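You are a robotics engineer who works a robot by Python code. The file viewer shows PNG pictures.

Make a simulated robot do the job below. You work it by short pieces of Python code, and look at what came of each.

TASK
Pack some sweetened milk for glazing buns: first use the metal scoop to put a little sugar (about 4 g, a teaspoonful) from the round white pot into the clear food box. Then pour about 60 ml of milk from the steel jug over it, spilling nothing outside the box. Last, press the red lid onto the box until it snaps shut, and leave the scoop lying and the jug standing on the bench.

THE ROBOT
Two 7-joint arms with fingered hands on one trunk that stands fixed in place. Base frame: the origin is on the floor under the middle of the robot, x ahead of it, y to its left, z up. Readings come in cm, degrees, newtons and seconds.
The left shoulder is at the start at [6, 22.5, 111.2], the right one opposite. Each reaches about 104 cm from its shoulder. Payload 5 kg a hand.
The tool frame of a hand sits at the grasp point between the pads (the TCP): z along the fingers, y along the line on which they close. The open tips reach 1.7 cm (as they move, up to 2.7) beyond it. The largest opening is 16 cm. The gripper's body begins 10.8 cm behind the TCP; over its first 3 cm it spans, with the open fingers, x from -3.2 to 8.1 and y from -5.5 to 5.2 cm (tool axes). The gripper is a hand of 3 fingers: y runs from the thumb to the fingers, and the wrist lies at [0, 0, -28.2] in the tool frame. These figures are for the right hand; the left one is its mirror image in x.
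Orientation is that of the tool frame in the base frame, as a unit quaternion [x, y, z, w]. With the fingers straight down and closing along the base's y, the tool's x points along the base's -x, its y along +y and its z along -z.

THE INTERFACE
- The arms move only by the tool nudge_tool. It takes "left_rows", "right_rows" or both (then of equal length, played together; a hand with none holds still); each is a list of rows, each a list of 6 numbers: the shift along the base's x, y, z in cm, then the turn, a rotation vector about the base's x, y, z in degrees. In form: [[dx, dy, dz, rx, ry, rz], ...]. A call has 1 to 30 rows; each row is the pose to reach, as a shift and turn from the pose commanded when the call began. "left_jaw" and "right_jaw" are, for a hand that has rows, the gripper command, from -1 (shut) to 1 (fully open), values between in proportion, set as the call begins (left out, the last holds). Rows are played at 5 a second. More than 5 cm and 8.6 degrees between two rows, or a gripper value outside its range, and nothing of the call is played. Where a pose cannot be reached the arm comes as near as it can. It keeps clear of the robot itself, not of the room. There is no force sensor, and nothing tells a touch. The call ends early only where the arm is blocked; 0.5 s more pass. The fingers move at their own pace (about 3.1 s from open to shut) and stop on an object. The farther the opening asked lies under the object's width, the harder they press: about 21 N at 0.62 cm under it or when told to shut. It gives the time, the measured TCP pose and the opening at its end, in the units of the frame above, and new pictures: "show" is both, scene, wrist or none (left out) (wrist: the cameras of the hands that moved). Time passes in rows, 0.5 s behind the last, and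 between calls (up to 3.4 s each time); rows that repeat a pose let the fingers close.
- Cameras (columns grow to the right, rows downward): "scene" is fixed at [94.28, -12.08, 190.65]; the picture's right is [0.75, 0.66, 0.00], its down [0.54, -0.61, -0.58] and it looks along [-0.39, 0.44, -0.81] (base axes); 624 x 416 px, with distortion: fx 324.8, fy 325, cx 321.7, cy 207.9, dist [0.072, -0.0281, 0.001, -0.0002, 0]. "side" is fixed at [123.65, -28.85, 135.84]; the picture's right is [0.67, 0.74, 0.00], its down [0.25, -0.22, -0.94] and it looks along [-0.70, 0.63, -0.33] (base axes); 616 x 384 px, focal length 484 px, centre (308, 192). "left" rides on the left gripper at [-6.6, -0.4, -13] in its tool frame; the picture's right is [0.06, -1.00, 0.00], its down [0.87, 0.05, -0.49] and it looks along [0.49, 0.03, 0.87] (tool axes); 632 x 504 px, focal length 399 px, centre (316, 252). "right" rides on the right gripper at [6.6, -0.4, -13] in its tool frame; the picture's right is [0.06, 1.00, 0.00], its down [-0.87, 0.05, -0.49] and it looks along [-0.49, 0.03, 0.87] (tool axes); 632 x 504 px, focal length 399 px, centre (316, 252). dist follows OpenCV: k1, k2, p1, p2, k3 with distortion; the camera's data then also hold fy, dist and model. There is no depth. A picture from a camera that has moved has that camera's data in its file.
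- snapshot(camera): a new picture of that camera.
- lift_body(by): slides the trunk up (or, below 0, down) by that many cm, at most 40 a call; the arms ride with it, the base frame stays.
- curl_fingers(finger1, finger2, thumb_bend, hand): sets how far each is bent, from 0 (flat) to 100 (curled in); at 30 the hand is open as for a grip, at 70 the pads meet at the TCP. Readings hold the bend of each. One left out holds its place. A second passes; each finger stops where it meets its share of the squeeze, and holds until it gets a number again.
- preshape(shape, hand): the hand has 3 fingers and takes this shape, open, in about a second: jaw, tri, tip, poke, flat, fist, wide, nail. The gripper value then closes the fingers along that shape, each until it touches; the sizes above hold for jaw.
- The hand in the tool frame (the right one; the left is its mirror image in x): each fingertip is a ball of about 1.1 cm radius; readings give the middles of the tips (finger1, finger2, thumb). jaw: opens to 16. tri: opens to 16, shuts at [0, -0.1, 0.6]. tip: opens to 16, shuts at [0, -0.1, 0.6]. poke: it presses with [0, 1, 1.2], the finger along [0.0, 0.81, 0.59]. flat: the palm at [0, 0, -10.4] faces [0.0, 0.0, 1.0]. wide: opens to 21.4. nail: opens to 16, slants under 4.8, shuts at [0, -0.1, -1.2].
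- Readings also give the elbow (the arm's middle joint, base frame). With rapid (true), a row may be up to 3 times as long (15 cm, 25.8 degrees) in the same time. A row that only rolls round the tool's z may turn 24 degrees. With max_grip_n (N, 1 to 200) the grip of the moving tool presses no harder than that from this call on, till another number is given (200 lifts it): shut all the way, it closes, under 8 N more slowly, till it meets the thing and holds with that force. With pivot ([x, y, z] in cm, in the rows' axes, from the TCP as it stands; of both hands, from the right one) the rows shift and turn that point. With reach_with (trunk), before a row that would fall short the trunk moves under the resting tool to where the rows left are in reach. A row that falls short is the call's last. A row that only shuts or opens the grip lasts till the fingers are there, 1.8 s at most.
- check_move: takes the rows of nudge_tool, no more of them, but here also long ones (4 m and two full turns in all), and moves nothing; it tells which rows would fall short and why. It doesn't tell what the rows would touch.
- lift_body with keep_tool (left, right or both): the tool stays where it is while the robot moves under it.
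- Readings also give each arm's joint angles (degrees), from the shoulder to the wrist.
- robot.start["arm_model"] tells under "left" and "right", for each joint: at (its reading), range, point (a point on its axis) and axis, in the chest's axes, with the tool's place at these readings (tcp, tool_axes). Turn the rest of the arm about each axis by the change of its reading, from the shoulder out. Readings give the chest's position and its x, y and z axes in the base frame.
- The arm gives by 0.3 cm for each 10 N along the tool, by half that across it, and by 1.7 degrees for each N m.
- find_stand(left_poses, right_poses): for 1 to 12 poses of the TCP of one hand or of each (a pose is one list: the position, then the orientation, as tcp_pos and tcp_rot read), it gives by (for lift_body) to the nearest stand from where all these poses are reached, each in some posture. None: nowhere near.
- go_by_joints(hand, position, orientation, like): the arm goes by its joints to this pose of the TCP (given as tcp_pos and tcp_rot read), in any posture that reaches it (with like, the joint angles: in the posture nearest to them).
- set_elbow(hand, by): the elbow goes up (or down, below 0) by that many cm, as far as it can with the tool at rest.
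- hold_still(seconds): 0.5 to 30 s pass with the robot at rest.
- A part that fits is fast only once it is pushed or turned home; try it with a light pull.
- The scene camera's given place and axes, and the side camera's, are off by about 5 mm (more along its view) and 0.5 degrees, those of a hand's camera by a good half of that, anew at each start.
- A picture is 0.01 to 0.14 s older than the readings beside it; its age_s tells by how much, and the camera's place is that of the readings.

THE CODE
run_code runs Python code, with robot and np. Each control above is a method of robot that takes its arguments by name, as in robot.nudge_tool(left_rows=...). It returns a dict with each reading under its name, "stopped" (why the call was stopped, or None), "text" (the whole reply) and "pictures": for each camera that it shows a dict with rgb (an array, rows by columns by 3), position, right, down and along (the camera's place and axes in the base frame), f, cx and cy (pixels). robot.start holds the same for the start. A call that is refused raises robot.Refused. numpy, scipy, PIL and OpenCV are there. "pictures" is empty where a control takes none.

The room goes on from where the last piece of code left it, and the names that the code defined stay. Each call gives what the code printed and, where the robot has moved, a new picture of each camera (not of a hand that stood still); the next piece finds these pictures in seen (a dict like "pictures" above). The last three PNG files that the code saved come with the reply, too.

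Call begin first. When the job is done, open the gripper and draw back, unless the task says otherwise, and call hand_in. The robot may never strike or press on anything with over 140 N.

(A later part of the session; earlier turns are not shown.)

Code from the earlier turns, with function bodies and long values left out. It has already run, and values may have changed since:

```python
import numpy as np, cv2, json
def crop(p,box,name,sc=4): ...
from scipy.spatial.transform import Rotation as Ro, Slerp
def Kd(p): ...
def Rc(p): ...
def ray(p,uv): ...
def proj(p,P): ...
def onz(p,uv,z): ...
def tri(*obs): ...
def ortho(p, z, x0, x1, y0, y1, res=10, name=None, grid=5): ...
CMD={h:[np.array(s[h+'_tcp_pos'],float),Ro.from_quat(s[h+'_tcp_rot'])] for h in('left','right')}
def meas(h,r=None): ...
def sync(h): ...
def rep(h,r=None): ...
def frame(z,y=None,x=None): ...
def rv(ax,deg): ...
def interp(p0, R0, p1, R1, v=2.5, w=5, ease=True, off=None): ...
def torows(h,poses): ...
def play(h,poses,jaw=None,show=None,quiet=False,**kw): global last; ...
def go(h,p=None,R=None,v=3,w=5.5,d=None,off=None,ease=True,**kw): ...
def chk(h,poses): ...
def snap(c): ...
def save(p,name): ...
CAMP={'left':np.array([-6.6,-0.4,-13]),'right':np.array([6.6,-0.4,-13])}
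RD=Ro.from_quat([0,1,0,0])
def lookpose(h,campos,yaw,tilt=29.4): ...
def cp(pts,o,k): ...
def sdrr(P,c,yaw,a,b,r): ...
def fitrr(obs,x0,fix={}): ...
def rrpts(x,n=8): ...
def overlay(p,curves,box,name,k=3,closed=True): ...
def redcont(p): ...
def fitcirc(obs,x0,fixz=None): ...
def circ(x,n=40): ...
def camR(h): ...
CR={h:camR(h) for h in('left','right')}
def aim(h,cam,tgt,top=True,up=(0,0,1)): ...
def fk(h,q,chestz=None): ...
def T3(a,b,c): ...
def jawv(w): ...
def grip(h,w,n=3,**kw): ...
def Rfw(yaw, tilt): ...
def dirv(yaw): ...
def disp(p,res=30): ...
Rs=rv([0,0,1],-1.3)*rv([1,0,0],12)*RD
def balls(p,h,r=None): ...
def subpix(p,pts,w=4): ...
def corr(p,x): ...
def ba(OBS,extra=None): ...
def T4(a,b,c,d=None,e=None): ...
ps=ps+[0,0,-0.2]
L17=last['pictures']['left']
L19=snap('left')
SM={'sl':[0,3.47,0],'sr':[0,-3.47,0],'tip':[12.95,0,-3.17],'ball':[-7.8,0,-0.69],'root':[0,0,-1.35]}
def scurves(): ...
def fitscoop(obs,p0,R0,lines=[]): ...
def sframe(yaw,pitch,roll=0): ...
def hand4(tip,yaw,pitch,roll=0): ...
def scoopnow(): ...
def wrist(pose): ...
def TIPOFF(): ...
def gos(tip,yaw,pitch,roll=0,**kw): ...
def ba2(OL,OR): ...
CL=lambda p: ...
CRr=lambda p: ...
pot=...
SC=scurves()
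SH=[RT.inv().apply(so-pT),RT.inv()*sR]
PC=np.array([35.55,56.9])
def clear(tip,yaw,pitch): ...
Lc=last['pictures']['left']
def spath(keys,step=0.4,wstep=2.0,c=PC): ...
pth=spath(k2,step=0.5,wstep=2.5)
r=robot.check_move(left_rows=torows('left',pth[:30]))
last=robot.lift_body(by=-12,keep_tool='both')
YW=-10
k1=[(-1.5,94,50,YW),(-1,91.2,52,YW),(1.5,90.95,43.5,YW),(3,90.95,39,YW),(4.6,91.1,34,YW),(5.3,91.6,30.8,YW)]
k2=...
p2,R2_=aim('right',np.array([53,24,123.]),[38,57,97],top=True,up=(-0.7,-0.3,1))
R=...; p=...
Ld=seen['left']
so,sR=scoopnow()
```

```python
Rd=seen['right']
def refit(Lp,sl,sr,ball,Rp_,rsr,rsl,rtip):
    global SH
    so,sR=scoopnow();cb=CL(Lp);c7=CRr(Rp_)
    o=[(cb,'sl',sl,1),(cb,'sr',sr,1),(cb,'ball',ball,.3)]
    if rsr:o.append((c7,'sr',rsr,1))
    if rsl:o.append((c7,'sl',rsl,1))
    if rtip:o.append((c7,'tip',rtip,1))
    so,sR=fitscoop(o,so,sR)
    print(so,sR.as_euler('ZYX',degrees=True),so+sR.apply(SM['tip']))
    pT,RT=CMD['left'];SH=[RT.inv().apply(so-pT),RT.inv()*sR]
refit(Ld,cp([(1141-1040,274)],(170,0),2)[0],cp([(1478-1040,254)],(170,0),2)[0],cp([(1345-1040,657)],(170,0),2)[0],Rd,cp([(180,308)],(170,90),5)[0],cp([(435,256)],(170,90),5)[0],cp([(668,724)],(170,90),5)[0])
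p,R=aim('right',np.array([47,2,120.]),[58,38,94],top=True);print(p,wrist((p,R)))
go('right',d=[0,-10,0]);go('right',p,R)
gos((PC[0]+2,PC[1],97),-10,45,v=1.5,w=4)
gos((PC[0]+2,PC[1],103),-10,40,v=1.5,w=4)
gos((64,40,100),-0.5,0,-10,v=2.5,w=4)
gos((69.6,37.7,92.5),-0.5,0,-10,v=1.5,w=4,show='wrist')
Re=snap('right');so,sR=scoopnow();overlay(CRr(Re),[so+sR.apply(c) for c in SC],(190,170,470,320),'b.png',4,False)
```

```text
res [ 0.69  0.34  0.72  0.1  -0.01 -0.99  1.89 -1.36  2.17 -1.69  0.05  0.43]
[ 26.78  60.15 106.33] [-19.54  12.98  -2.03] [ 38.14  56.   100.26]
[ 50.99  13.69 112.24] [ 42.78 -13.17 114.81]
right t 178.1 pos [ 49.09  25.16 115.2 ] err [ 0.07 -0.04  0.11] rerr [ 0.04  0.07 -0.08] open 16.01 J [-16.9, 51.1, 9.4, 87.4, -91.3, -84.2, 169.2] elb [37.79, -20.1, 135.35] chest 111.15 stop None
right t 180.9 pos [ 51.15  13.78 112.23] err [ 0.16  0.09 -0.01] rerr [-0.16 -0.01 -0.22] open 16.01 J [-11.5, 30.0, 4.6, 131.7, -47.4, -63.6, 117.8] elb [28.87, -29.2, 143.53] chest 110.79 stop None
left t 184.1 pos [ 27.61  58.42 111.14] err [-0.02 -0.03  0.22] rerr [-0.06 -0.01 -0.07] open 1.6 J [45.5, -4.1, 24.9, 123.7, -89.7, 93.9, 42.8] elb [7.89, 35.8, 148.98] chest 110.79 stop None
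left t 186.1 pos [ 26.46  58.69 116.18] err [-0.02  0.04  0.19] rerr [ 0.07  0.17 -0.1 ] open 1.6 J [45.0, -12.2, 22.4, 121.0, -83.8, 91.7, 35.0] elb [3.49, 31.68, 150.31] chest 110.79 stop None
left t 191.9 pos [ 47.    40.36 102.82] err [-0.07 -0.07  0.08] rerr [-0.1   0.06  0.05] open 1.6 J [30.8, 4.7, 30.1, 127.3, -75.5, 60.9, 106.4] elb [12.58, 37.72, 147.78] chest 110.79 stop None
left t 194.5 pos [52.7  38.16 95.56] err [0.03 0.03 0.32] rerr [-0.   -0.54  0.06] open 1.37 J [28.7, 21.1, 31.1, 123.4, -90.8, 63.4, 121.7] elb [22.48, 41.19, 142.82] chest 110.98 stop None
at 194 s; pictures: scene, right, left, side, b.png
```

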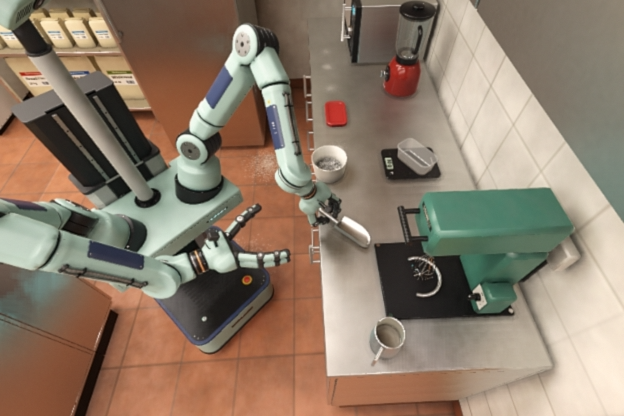

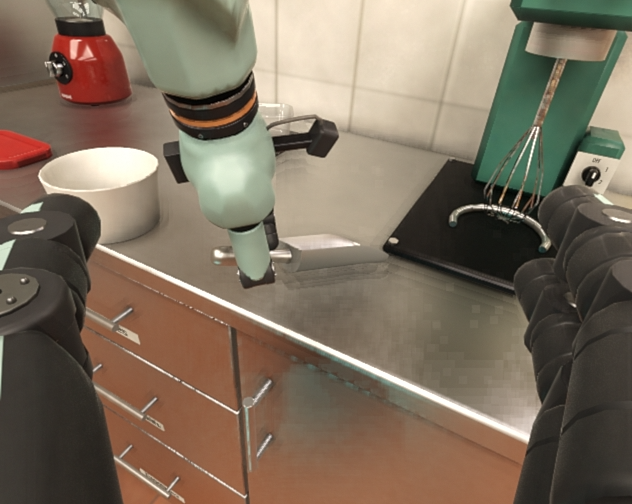

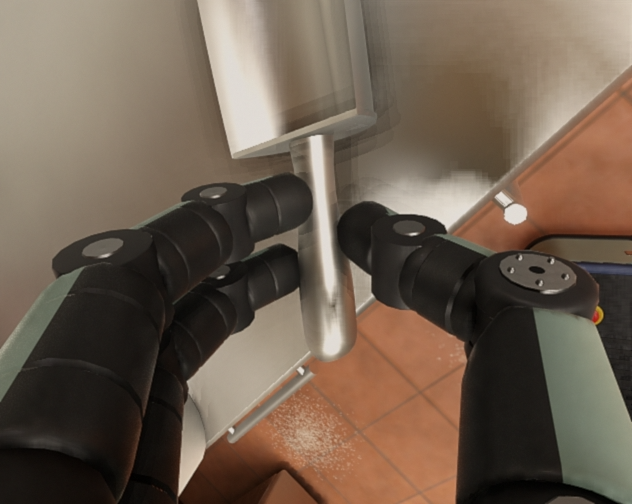

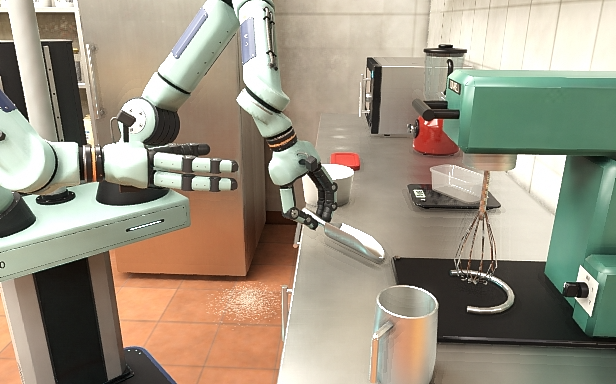

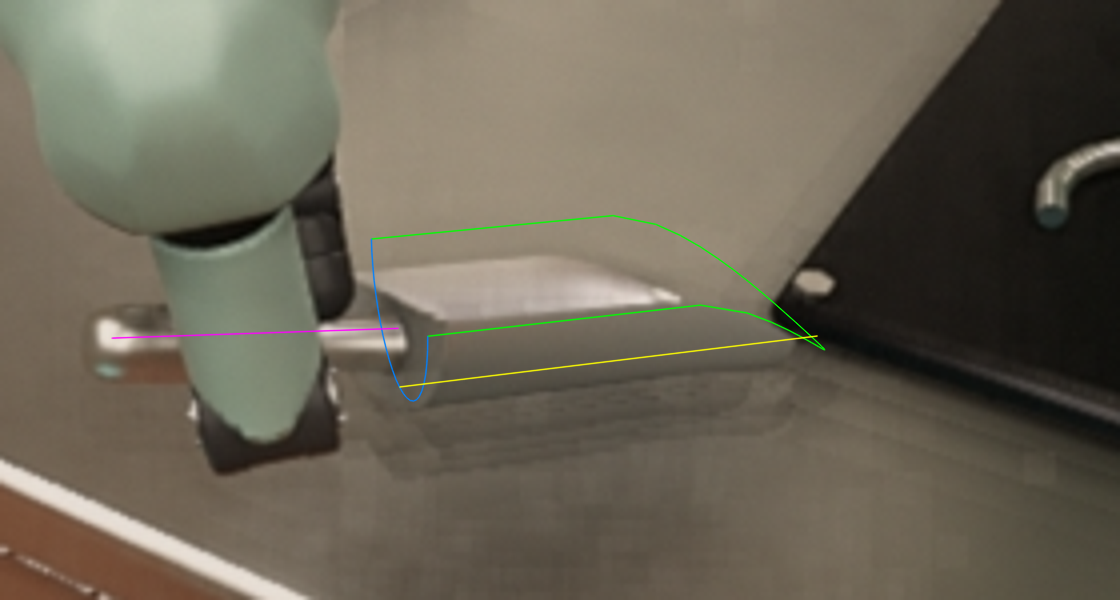

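```python
go('left',d=[0,0,-1.7],v=0.5,show='wrist');save(last['pictures']['left'],'a.png')
crop(snap('right'),(190,170,470,320),'b.png',4)
```

```text
left t 196.1 pos [52.65 38.16 93.83] err [-0.02  0.03  0.29] rerr [-0.01 -0.56  0.17] open 1.38 J [28.6, 22.7, 30.1, 124.2, -93.2, 62.3, 124.7] elb [23.35, 41.73, 142.22] chest 110.98 stop None
at 196 s; pictures: scene, left, side, a.png, b.png
```

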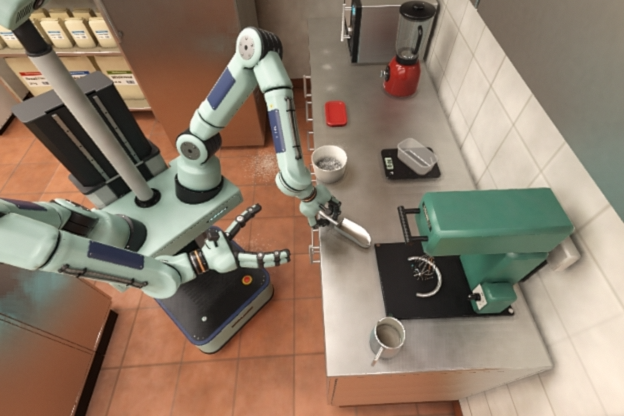

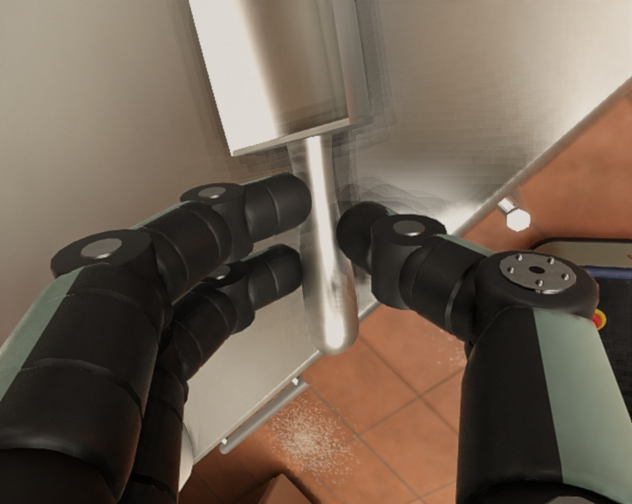

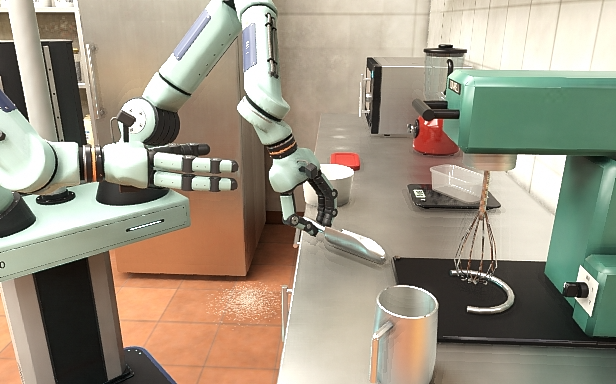

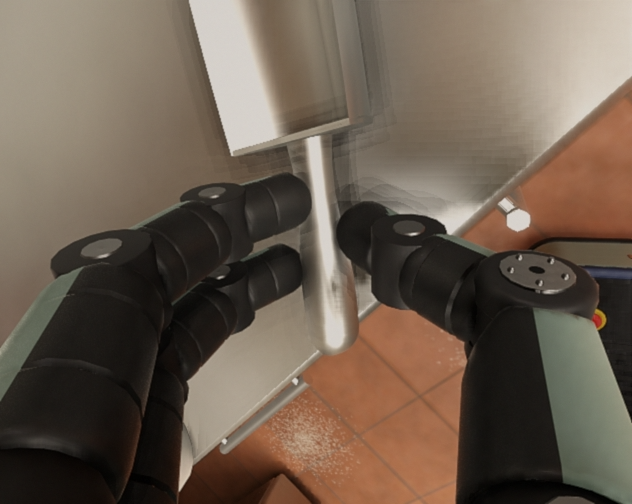

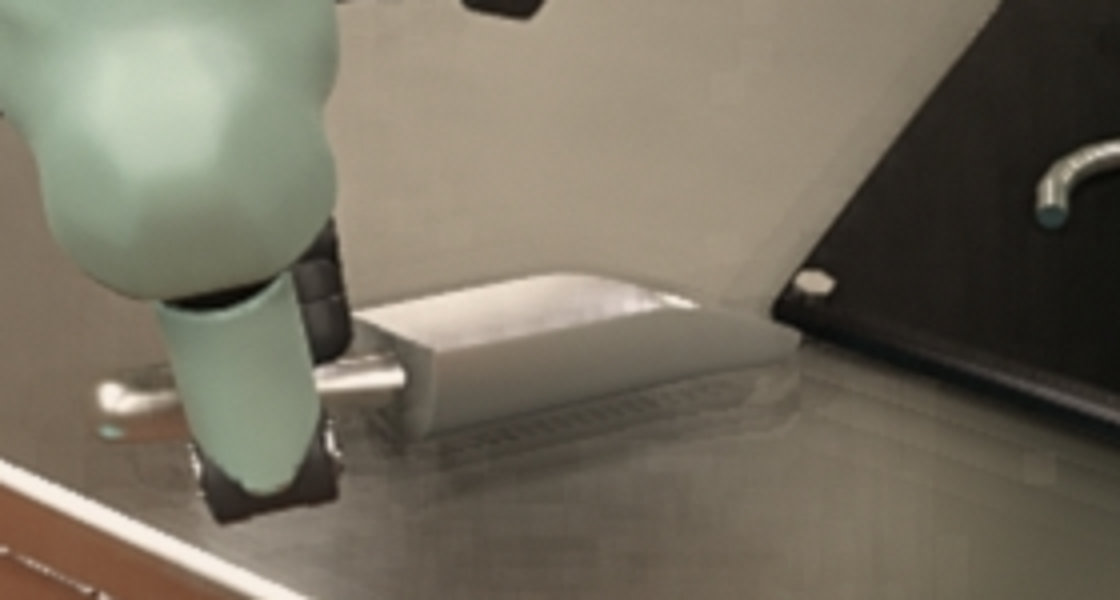

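```python
go('left',d=[0,0,-0.4],v=0.5)
grip('left',5,8,show='wrist');save(last['pictures']['left'],'a.png')
p,R=CMD['left']
go('left',p-R.apply([0,0,7]),v=1.2)
go('left',ps-Rs.apply([0,0,9]),Rs,show='wrist');L20=last['pictures']['left']
R8=snap('right');crop(R8,(190,170,470,320),'b.png',4)
p,R=lookpose('left',[57,38,117],0)
go('left',p,R,show='wrist');L21=last['pictures']['left']
crop(L20,(180,0,460,330),'a.png',3);crop(L21,(220,20,420,420),'c.png',3)
```

```text
left t 196.7 pos [52.68 38.16 93.53] err [0.01 0.03 0.39] rerr [-0.14 -0.54  0.16] open 1.37 J [28.5, 23.1, 29.8, 124.4, -93.7, 62.2, 125.3] elb [23.39, 41.61, 141.76] chest 110.98 stop None
left t 199.6 pos [52.5  38.12 93.32] err [-0.17 -0.01  0.18] rerr [-0.21  0.09 -0.08] open 5.01 J [28.6, 23.2, 29.8, 124.1, -93.4, 62.3, 124.6] elb [23.59, 41.62, 142.04] chest 110.98 stop None
left t 201.8 pos [51.28 35.62 99.69] err [-0.09  0.01  0.15] rerr [-0.11 -0.05  0.03] open 5.01 J [25.8, 15.9, 33.0, 123.7, -84.4, 67.1, 116.9] elb [19.77, 39.13, 145.09] chest 110.98 stop None
left t 203.1 pos [ 52.94  35.92 101.91] err [ 0.09 -0.2   0.17] rerr [-0.18  0.12  0.16] open 5.01 J [29.7, 20.3, 35.2, 107.9, -70.6, 79.4, 94.5] elb [21.65, 41.24, 142.98] chest 111.02 stop None
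left t 205.3 pos [ 57.65  38.44 102.63] err [0.02 0.04 0.2 ] rerr [-0.25 -0.03  0.05] open 5.01 J [49.3, 8.7, 38.5, 121.0, -49.2, 27.5, 99.9] elb [13.58, 40.73, 146.2] chest 111.02 stop None
at 205 s; pictures: scene, left, side, b.png, a.png, c.png
```

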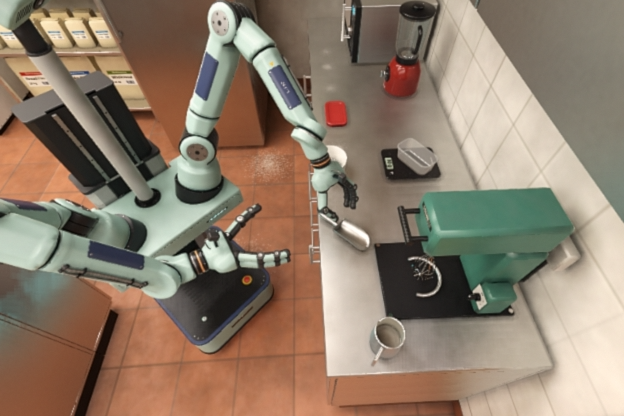

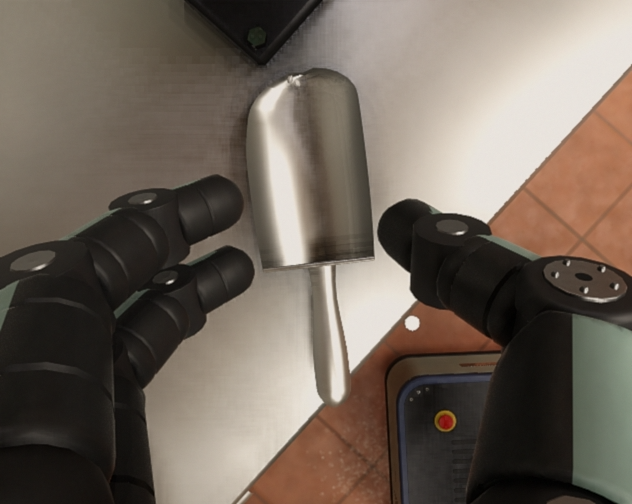

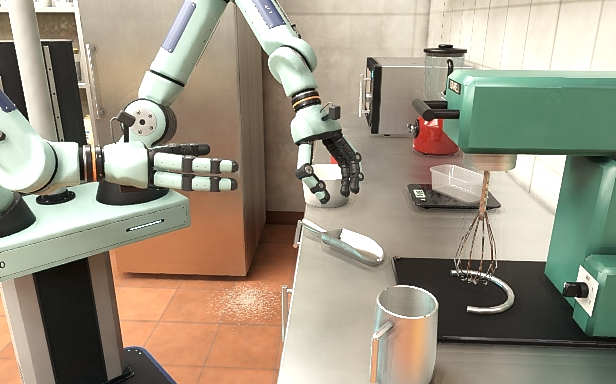

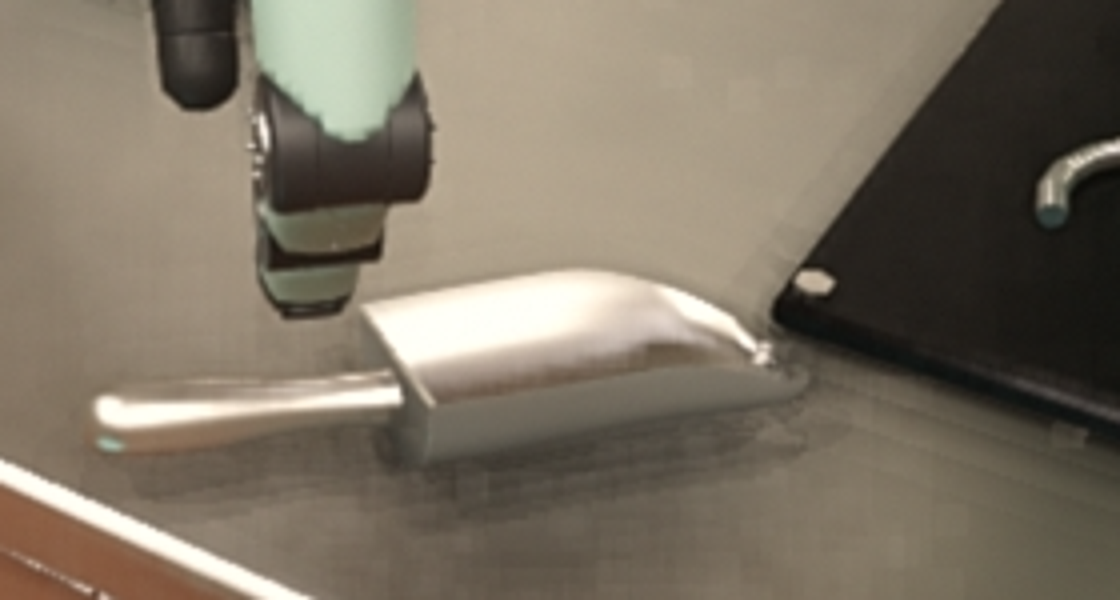

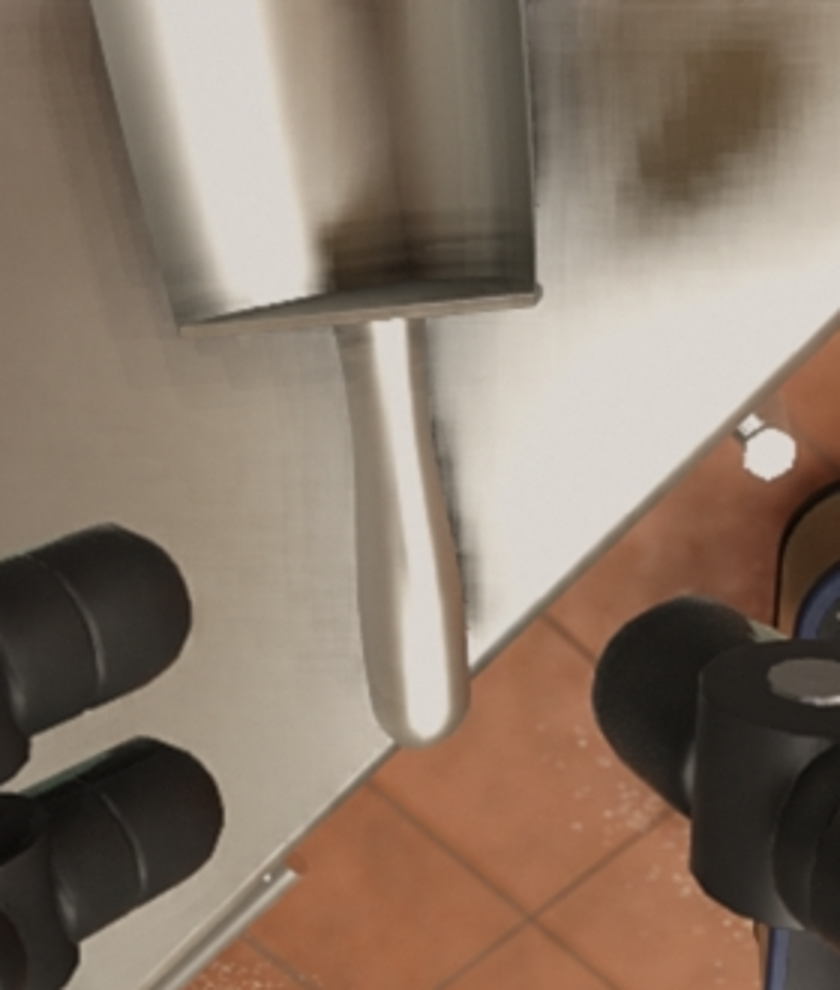

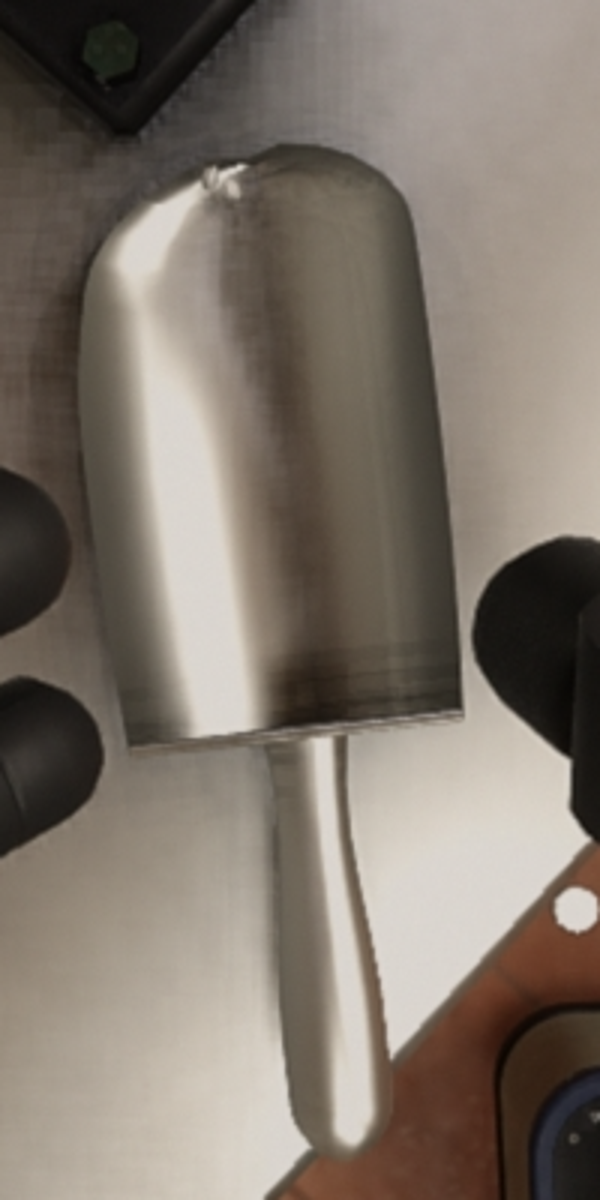

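```python
a,b,c=CL(L20),CL(L21),CRr(R8)
ob=[(a,'sl',cp([(181,332)],(180,0),3)[0],1),(a,'sr',cp([(535,300)],(180,0),3)[0],1),(a,'ball',cp([(421,696)],(180,0),3)[0],.7),
(b,'sl',cp([(130,751)],(220,20),3)[0],1),(b,'sr',cp([(464,714)],(220,20),3)[0],1),(b,'ball',cp([(341,1108)],(220,20),3)[0],.7),(b,'tip',cp([(228,165)],(220,20),3)[0],.5),
(c,'sl',cp([(361,304)],(190,170),4)[0],1),(c,'sr',cp([(435,405)],(190,170),4)[0],1),(c,'ball',cp([(130,415)],(190,170),4)[0],.7)]
so2,sR2=fitscoop(ob,np.array([57,38.3,93.6]),rv([1,0,0],-12))
print(so2,sR2.as_euler('ZYX',degrees=True),so2+sR2.apply(SM['tip']),so2+sR2.apply(SM['ball']),so2+sR2.apply(SM['root']))
for k in('sl','sr','ball'):print(k,tri(*[(o[0],o[2]) for o in ob if o[1]==k]))
root=so2+sR2.apply(SM['root']);hb=so2+sR2.apply(SM['ball']);hd=(root-hb)/np.linalg.norm(root-hb)
hc=root-3.9*hd;yw=np.degrees(np.arctan2(hd[1],hd[0]));hp=np.degrees(np.arcsin(-hd[2]));print(hc,yw,hp)
Rs2=rv([0,0,1],yw)*rv([0,1,0],hp)*rv([1,0,0],12)*rv([0,1,0],8)*RD
print(Rs2.as_matrix());ps2=hc-Rs2.apply([0,-0.2,0.5])
go('left',ps2-Rs2.apply([0,0,7]),Rs2,jaw=jawv(4.5))
go('left',ps2,Rs2,v=1,show='wrist');L22=last['pictures']['left']
overlay(CL(L22),[so2+sR2.apply(c) for c in SC],(120,0,520,400),'a.png',2,False)
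crop(snap('right'),(190,170,470,320),'b.png',4)
```

```text
res [-0.8   1.04 -0.39 -1.09  0.18 -0.52  0.28  0.91 -0.57 -0.15  0.73 -1.49  2.93  0.26 -0.15 -0.98 -0.4   0.16 -1.32  0.06]
[56.5  38.69 93.17] [ 4.11  0.45 -8.41] [69.63 39.16 89.9 ] [48.73 38.03 92.55] [56.51 38.49 91.84]
sl (array([56.29, 42.15, 92.49]), [0.02, 0.02, 0.01])
sr (array([56.74, 35.23, 93.74]), [0.04, 0.01, 0.04])
ball (array([48.76, 38.04, 92.63]), [0.05, 0.15, 0.18])
[52.63 38.26 92.2 ] 3.39711198153824 5.239288243908912
[[-0.97 -0.04 -0.24]
 [-0.09  0.98  0.19]
 [ 0.23  0.21 -0.95]]
left t 208.2 pos [54.39 36.85 99.58] err [-0.02 -0.17  0.2 ] rerr [-0.1  -0.22  0.13] open 4.48 J [22.6, 31.8, 27.5, 92.6, -73.9, 98.0, 85.7] elb [29.07, 40.99, 138.47] chest 110.97 stop None
left t 210.8 pos [52.73 38.27 92.84] err [-0.01 -0.09  0.13] rerr [-0.1  -0.09  0.14] open 4.48 J [27.1, 34.6, 27.6, 99.0, -74.3, 87.9, 93.3] elb [29.7, 42.49, 136.88] chest 110.95 stop None
at 211 s; pictures: scene, left, side, a.png, b.png
```

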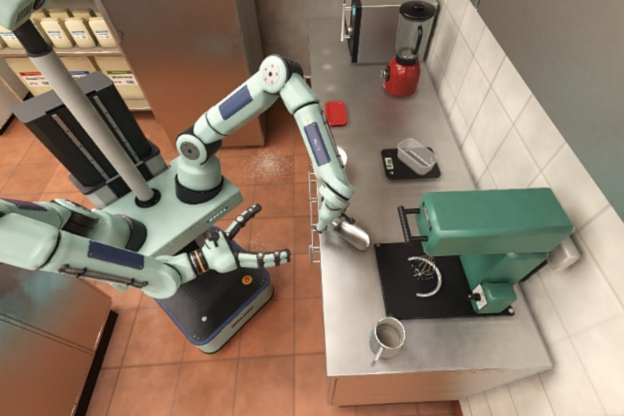

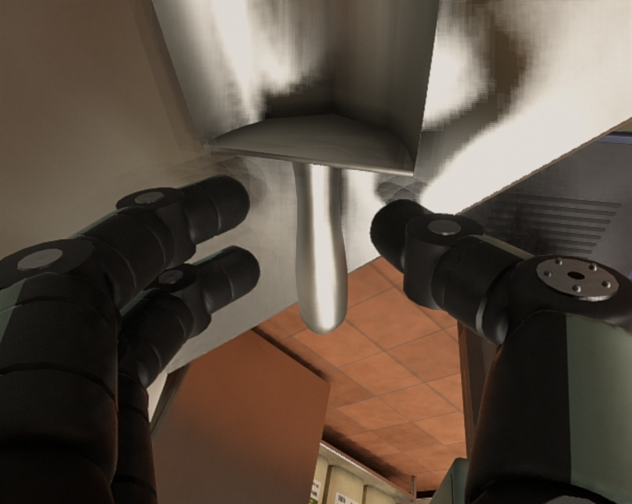

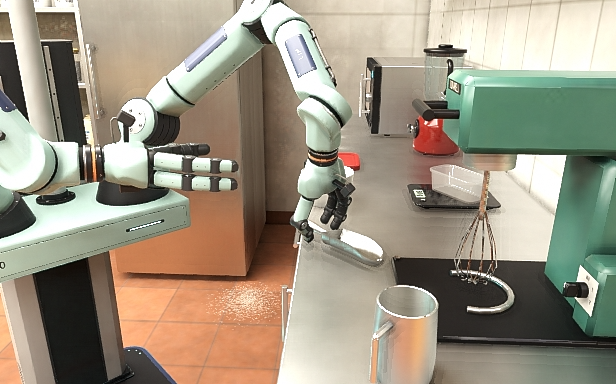

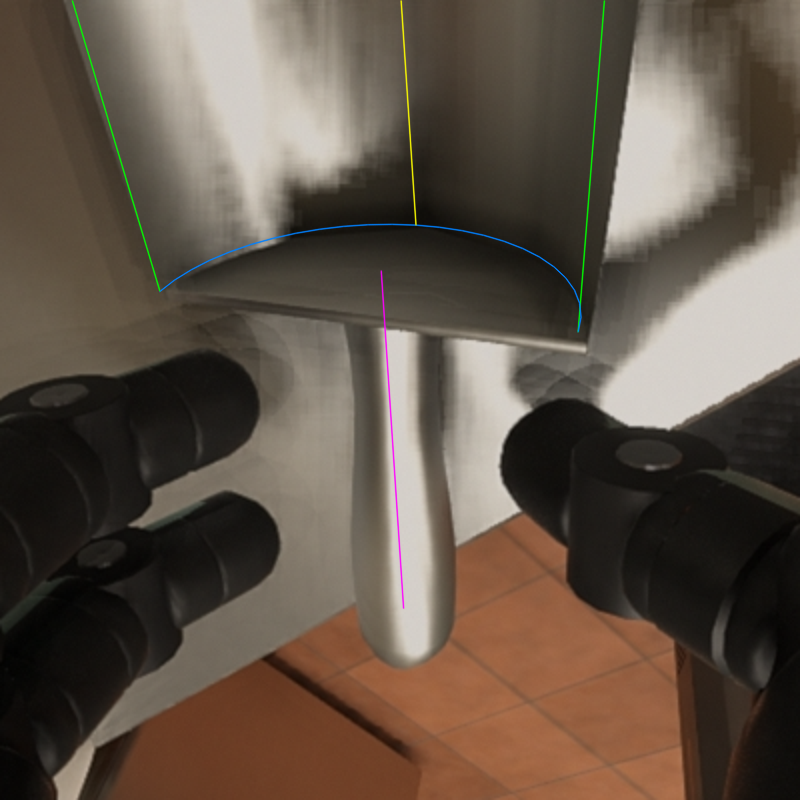

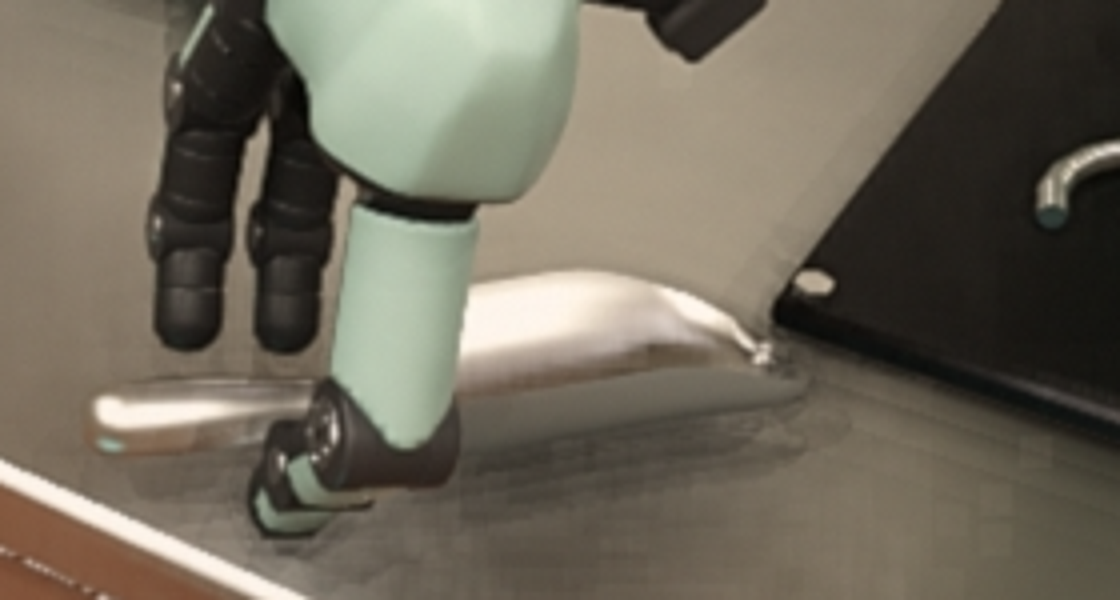

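```python
def inhand(Lp,pose,sl,sr,ball,el,er):
    c=CL(Lp);p,R=pose
    so,sR=fitscoop([(c,'sl',sl,1),(c,'sr',sr,1),(c,'ball',ball,.5)],p+R.apply([-4,0,0]),R*RD*rv([1,0,0],-22),[(c,[0,3.47,0],[5,3.47,0],el,.5),(c,[0,-3.47,0],[5,-3.47,0],er,.5)])
    # tool pose as the camera picture has it
    Rt=Ro.from_matrix(Rc(Lp).T)*CR['left'].inv();pt=Lp['position']-Rt.apply(CAMP['left'])
    o=Rt.inv().apply(so-pt);Q=Rt.inv()*sR
    r,b=o+Q.apply(SM['root']),o+Q.apply(SM['ball'])
    print('root',r,'ball',b,'at fingers',[r+(b-r)*(x-r[0])/(b[0]-r[0]) for x in(-1.5,1.5)],'rel euler',(RD.inv()*Q).as_euler('ZYX',degrees=True),'world',so,sR.as_euler('ZYX',degrees=True))
    return o,Q
inhand(L22,CMD['left'],cp([(168,302)],(120,0),2)[0],cp([(586,350)],(120,0),2)[0],cp([(404,622)],(120,0),2)[0],cp([(64,0)],(120,0),2)[0],cp([(636,0)],(120,0),2)[0])
inhand(L17,(ps,Rs),(207,136),(402,137),(323,319),(169,0),(409,0))
inhand(L19,(ps+[0,0,5],Rs),cp([(141,418)],(170,0),3)[0],cp([(660,395)],(170,0),3)[0],cp([(458,985)],(170,0),3)[0],cp([(48,0)],(170,0),3)[0],cp([(663,0)],(170,0),3)[0]);
print(tri((CL(L22),cp([(168,302)],(120,0),2)[0]),(ob[3][0],ob[3][2]),(ob[0][0],ob[0][2])),tri((CL(L22),cp([(586,350)],(120,0),2)[0]),(ob[4][0],ob[4][2]),(ob[1][0],ob[1][2])))
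```

```text
res [-1.95  0.5   1.65  0.59  0.34 -1.49 -2.51  2.11]
root [-3.74 -0.2  -0.12] ball [ 4.   -0.12  1.07] at fingers [array([-1.5 , -0.18,  0.23]), array([ 1.5 , -0.15,  0.68])] rel euler [  1.05 -13.25 -19.94] world [56.39 38.51 93.41] [ 3.34 -0.38 -8.  ]
res [-1.6   0.06  1.4   0.41  0.64 -0.64 -2.2   2.28]
root [-4.08 -0.13  0.61] ball [ 3.73 -0.2   0.02] at fingers [array([-1.5 , -0.15,  0.41]), array([ 1.5 , -0.18,  0.19])] rel euler [  2.48  -0.1  -24.  ] world [56.99 38.33 93.81] [  1.04  -0.66 -11.9 ]
res [-1.23 -0.14  1.02  0.29  0.65 -0.22 -1.79  1.9 ]
root [-3.83 -0.16  1.1 ] ball [ 3.84 -0.16 -0.48] at fingers [array([-1.5 , -0.16,  0.62]), array([ 1.5 , -0.16, -0.  ])] rel euler [  2.5    7.53 -30.98] world [56.88 38.33 98.33] [  2.64   6.91 -18.81]
(array([56.29, 41.97, 92.91]), [0.13, 0.12, 0.06]) (array([56.75, 35.21, 94.12]), [0.07, 0.08, 0.02])
at 211 s; pictures: none, as the robot has not moved
```

```python
grip('left',0,7,max_grip_n=8)
grip('left',0,4,max_grip_n=200,show='wrist');print(last['left_fingertips']);L23=last['pictures']['left']
go('left',d=[0,0,3],v=1,show='wrist');print(last['left_fingertips']);L24=last['pictures']['left']
last=robot.hold_still(seconds=10);L25=snap('left');print(last['left_fingertips'],last['left_opening'])
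crop(np.hstack([x['rgb'][0:380,150:450] for x in(L23,L24,L25)]),(0,0,900,380),'a.png',2)
R9=snap('right');crop(R9,(190,150,470,300),'b.png',4)
```

```text
left t 213.8 pos [52.74 38.26 92.84] err [-0.   -0.1   0.13] rerr [-0.1  -0.09  0.14] open 1.35 J [27.1, 34.6, 27.6, 99.0, -74.3, 87.9, 93.3] elb [29.7, 42.49, 136.88] chest 110.95 stop None
left t 214.7 pos [52.74 38.26 92.84] err [-0.   -0.1   0.13] rerr [-0.1  -0.09  0.14] open 1.39 J [27.1, 34.7, 27.6, 99.0, -74.3, 87.9, 93.3] elb [29.7, 42.49, 136.88] chest 110.95 stop None
[[-1.42, 1.51, 0.61], [1.53, 1.76, 0.69], [-0.04, -1.9, 0.39]]
left t 216.0 pos [52.77 38.23 95.86] err [ 0.03 -0.13  0.15] rerr [-0.1  -0.09  0.14] open 1.39 J [25.9, 32.2, 27.4, 97.7, -73.3, 91.3, 89.8] elb [28.79, 42.08, 138.04] chest 110.95 stop None
[[-1.42, 1.51, 0.61], [1.53, 1.76, 0.69], [-0.04, -1.9, 0.39]]
[[-1.47, 1.4, 0.58], [1.48, 1.81, 0.62], [-0.04, -1.9, 0.39]] 1.38
at 226 s; pictures: scene, left, side, a.png, b.png
```

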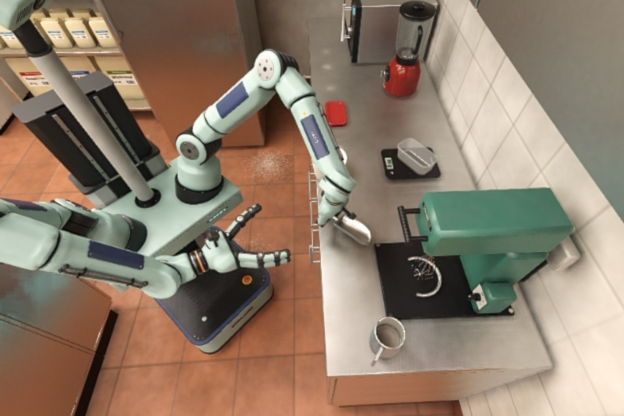

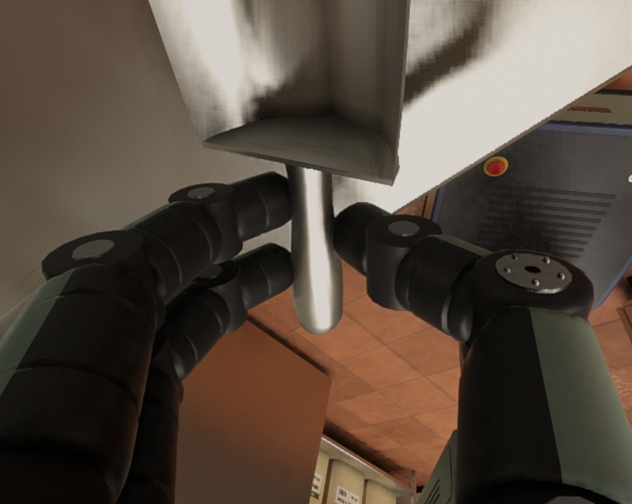

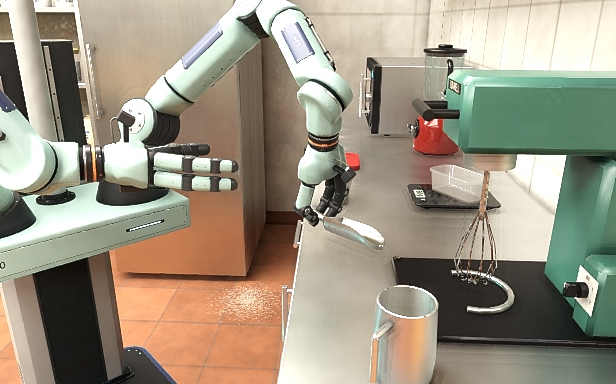

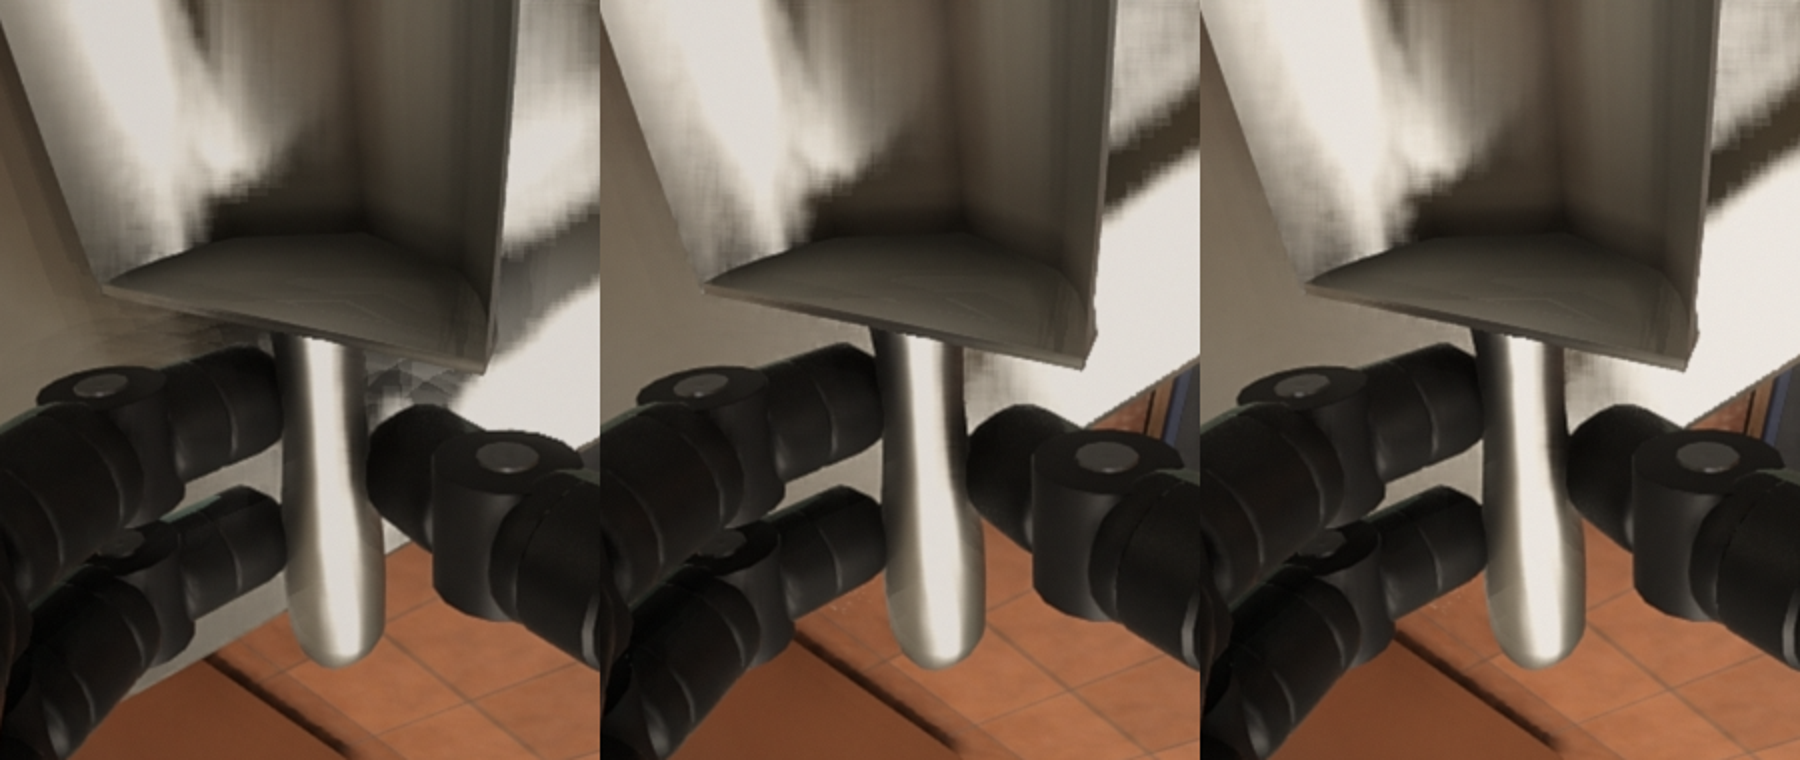

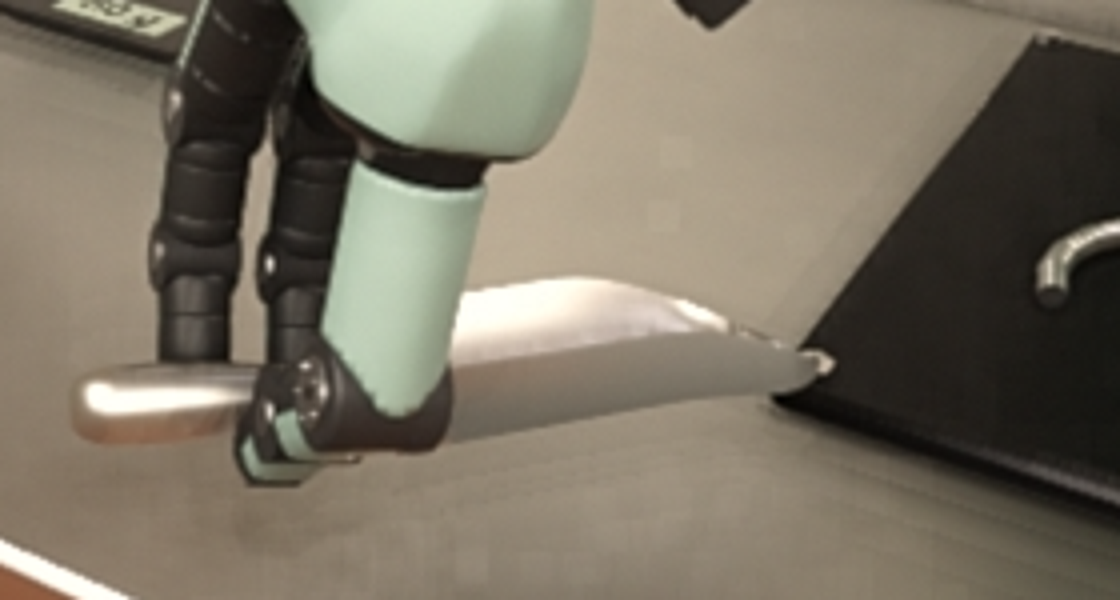

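```python
o,Q=inhand(L25,CMD['left'],cp([(1305-1200,292)],(150,0),2)[0],cp([(1686-1200,370)],(150,0),2)[0],cp([(1535-1200,622)],(150,0),2)[0],cp([(0,5)],(150,0),2)[0],cp([(1714-1200,0)],(150,0),2)[0])
SH=[o,Q]
so,sR=scoopnow();overlay(CRr(R9),[so+sR.apply(c) for c in SC],(190,150,470,300),'b.png',4,False)
go('left',d=[-2,4,8],v=1.5)
for YW in(-10,-25,-40):
  for th in(48,30,0):
    h=hand4((PC[0]+3,PC[1],93),YW,th);print(YW,th,wrist(h),np.linalg.norm(wrist(h)-[6,22.5,111.2]))
for yw,th in((-30,-10),(-30,30),(-30,45),(-45,45),(-45,-10)):
    h=hand4((60,83,96),yw,th);print(yw,th,wrist(h),np.linalg.norm(wrist(h)-[6,22.5,111.2]))
YW=-25
k1=[(-0.3,94,47,YW),(0.2,91.3,48.5,YW),(1.5,90.95,43.5,YW),(3,90.95,39,YW),(4.6,91.1,34,YW),(5.3,91.6,30.8,YW)]
k2=[(5.3,91.6,30.8,YW),(5.65,92.5,26.5,YW),(5.85,93.5,21.8,YW),(6.0,94.5,17.3,YW),(6.2,96,10.5,YW),(6.4,97.8,2.5,YW),(6.3,99,-3,YW),(5.8,101,-9,YW)]
chk('left',[hand4((48,52,104),YW,0)]+[hand4(np.array([PC[0],PC[1],z])+u*dirv(y),y,th) for u,z,th,y in [(0,102,45,YW)]+k1+k2])
```

```text
res [-1.93  0.46  1.29  0.43  0.56 -1.12 -2.61  1.73]
root [-3.69  0.02 -0.13] ball [4.04 0.07 1.08] at fingers [array([-1.5 ,  0.03,  0.21]), array([1.5 , 0.05, 0.68])] rel euler [  2.03 -13.13 -29.16] world [56.24 38.89 96.25] [  4.22  -0.27 -17.  ]
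left t 228.3 pos [ 50.79  42.36 103.96] err [ 0.05 -0.    0.25] rerr [-0.2  -0.23  0.25] open 1.38 J [28.1, 23.7, 27.5, 94.6, -72.4, 99.8, 76.8] elb [23.79, 41.54, 141.53] chest 110.92 stop None
-10 48 [ 48.75  41.26 118.44] 47.24536695014857
-10 30 [ 40.39  42.74 121.14] 41.12392370249306
-10 0 [ 25.97  45.28 119.51] 31.412549770102146
-25 48 [ 44.36  39.15 118.44] 42.43852789403765
-25 30 [ 36.66  42.74 121.14] 38.06358371083261
-25 0 [ 23.39  48.93 119.51] 32.71210043420654
-40 48 [ 39.57  38.26 118.44] 37.78063276722939
-40 30 [ 33.06  43.71 121.14] 35.79452068615069
-40 0 [ 21.85  53.13 119.51] 35.46872183540588
-30 -10 [ 40.35  78.6  120.31] 66.41461375920737
-30 30 [ 56.89  69.06 124.14] 70.17695218741878
-30 45 [ 63.07  65.49 122.08] 72.27285230486578
-45 45 [ 58.43  65.29 122.08] 68.54732589038564
-45 -10 [ 39.89  83.84 120.31] 70.66609368459876
every row is in reach
left fingertips at the last pose, as now bent (base frame): [[27.2, 62.2, 101.1], [24.6, 63.6, 101.5], [24.7, 60.0, 99.8]]
at 228 s; pictures: scene, left, side, b.png
```

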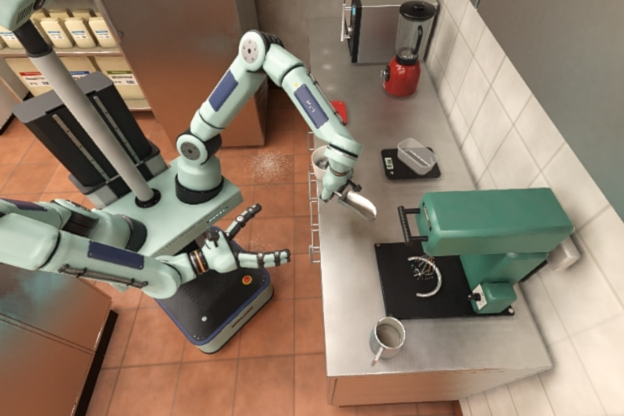

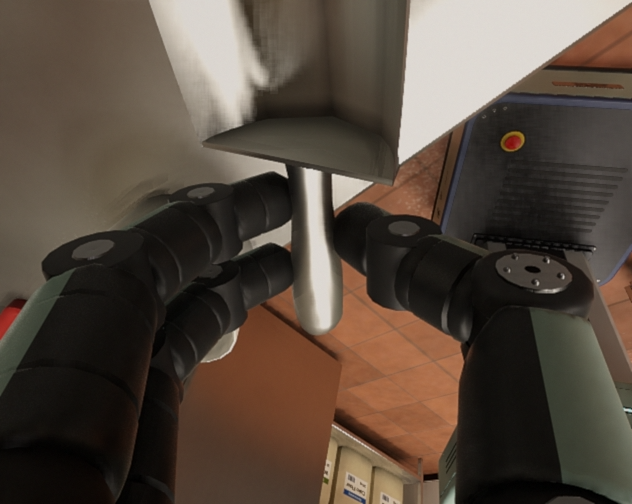

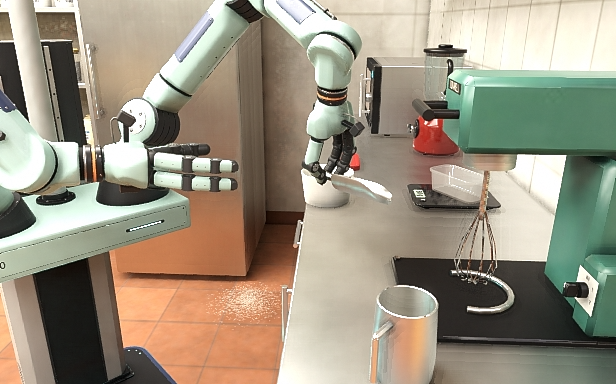

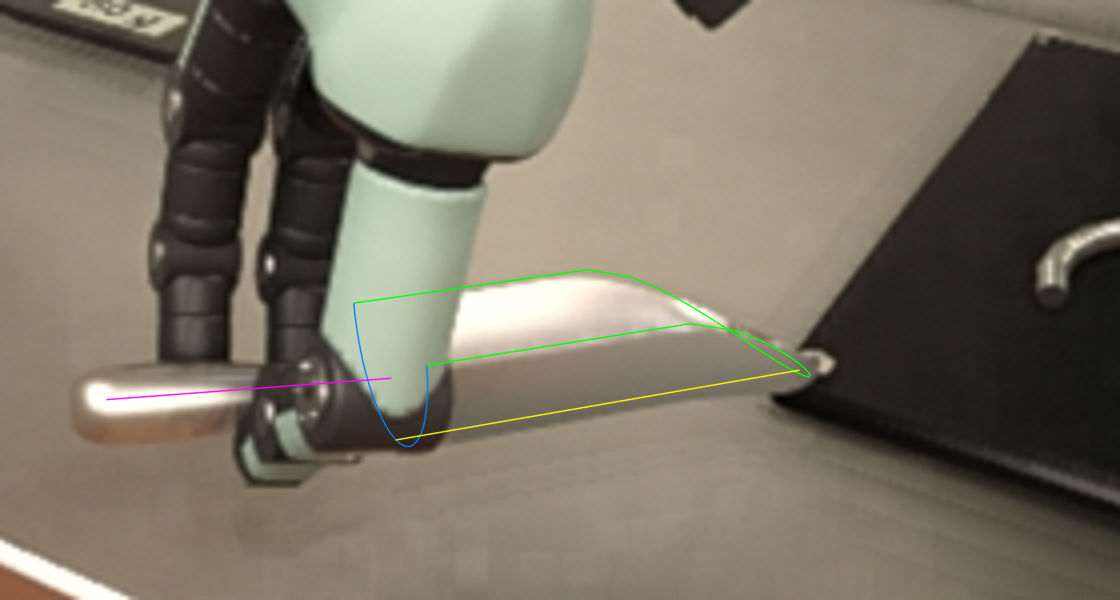

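```python
gos((48,52,105),YW,0,v=2,w=4)
gos((PC[0],PC[1],101),YW,44,v=2,w=4,show='wrist');Le=last['pictures']['left']
p,R=aim('right',np.array([60,17,113.]),[37,57,99],top=True,up=(-0.3,-0.15,1));print(p,wrist((p,R)))
r=chk('right',[(p,R)])
if 'every row' in r['text']: go('right',p,R)
Rf=snap('right');so,sR=scoopnow();overlay(CRr(Rf),[so+sR.apply(c) for c in SC]+[circ(pot)],(210,130,410,330),'b.png',5,False)
crop(np.hstack([x['rgb'][0:380,150:450] for x in(L25,Le)]),(0,0,600,380),'a.png',2)
```

```text
left t 233.4 pos [ 32.61  58.76 107.66] err [-0.08 -0.11  0.13] rerr [-0.41 -0.14  0.08] open 1.39 J [43.0, -10.4, 14.6, 128.2, -74.6, 59.2, 57.5] elb [4.05, 33.55, 149.77] chest 110.92 stop None
left t 238.1 pos [ 26.11  60.98 114.54] err [ 0.01 -0.05  0.07] rerr [-0.02 -0.02 -0.02] open 1.37 J [43.1, 1.8, 26.0, 126.2, -113.6, 115.0, 33.3] elb [10.67, 38.05, 148.09] chest 110.92 stop None
[ 53.09  29.35 109.47] [ 70.65   7.95 104.09]
every row is in reach
right fingertips at the last pose, as now bent (base frame): [[59.6, 34.3, 113.8], [60.0, 35.3, 111.0], [45.8, 24.6, 106.7]]
right t 242.0 pos [ 53.22  29.48 109.48] err [0.13 0.13 0.01] rerr [ 0.08 -0.07  0.1 ] open 16.01 J [-14.0, 82.1, 20.7, 49.1, -86.9, -111.2, 172.1] elb [44.89, -13.0, 116.41] chest 110.99 stop None
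at 242 s; pictures: scene, right, left, side, b.png, a.png
```

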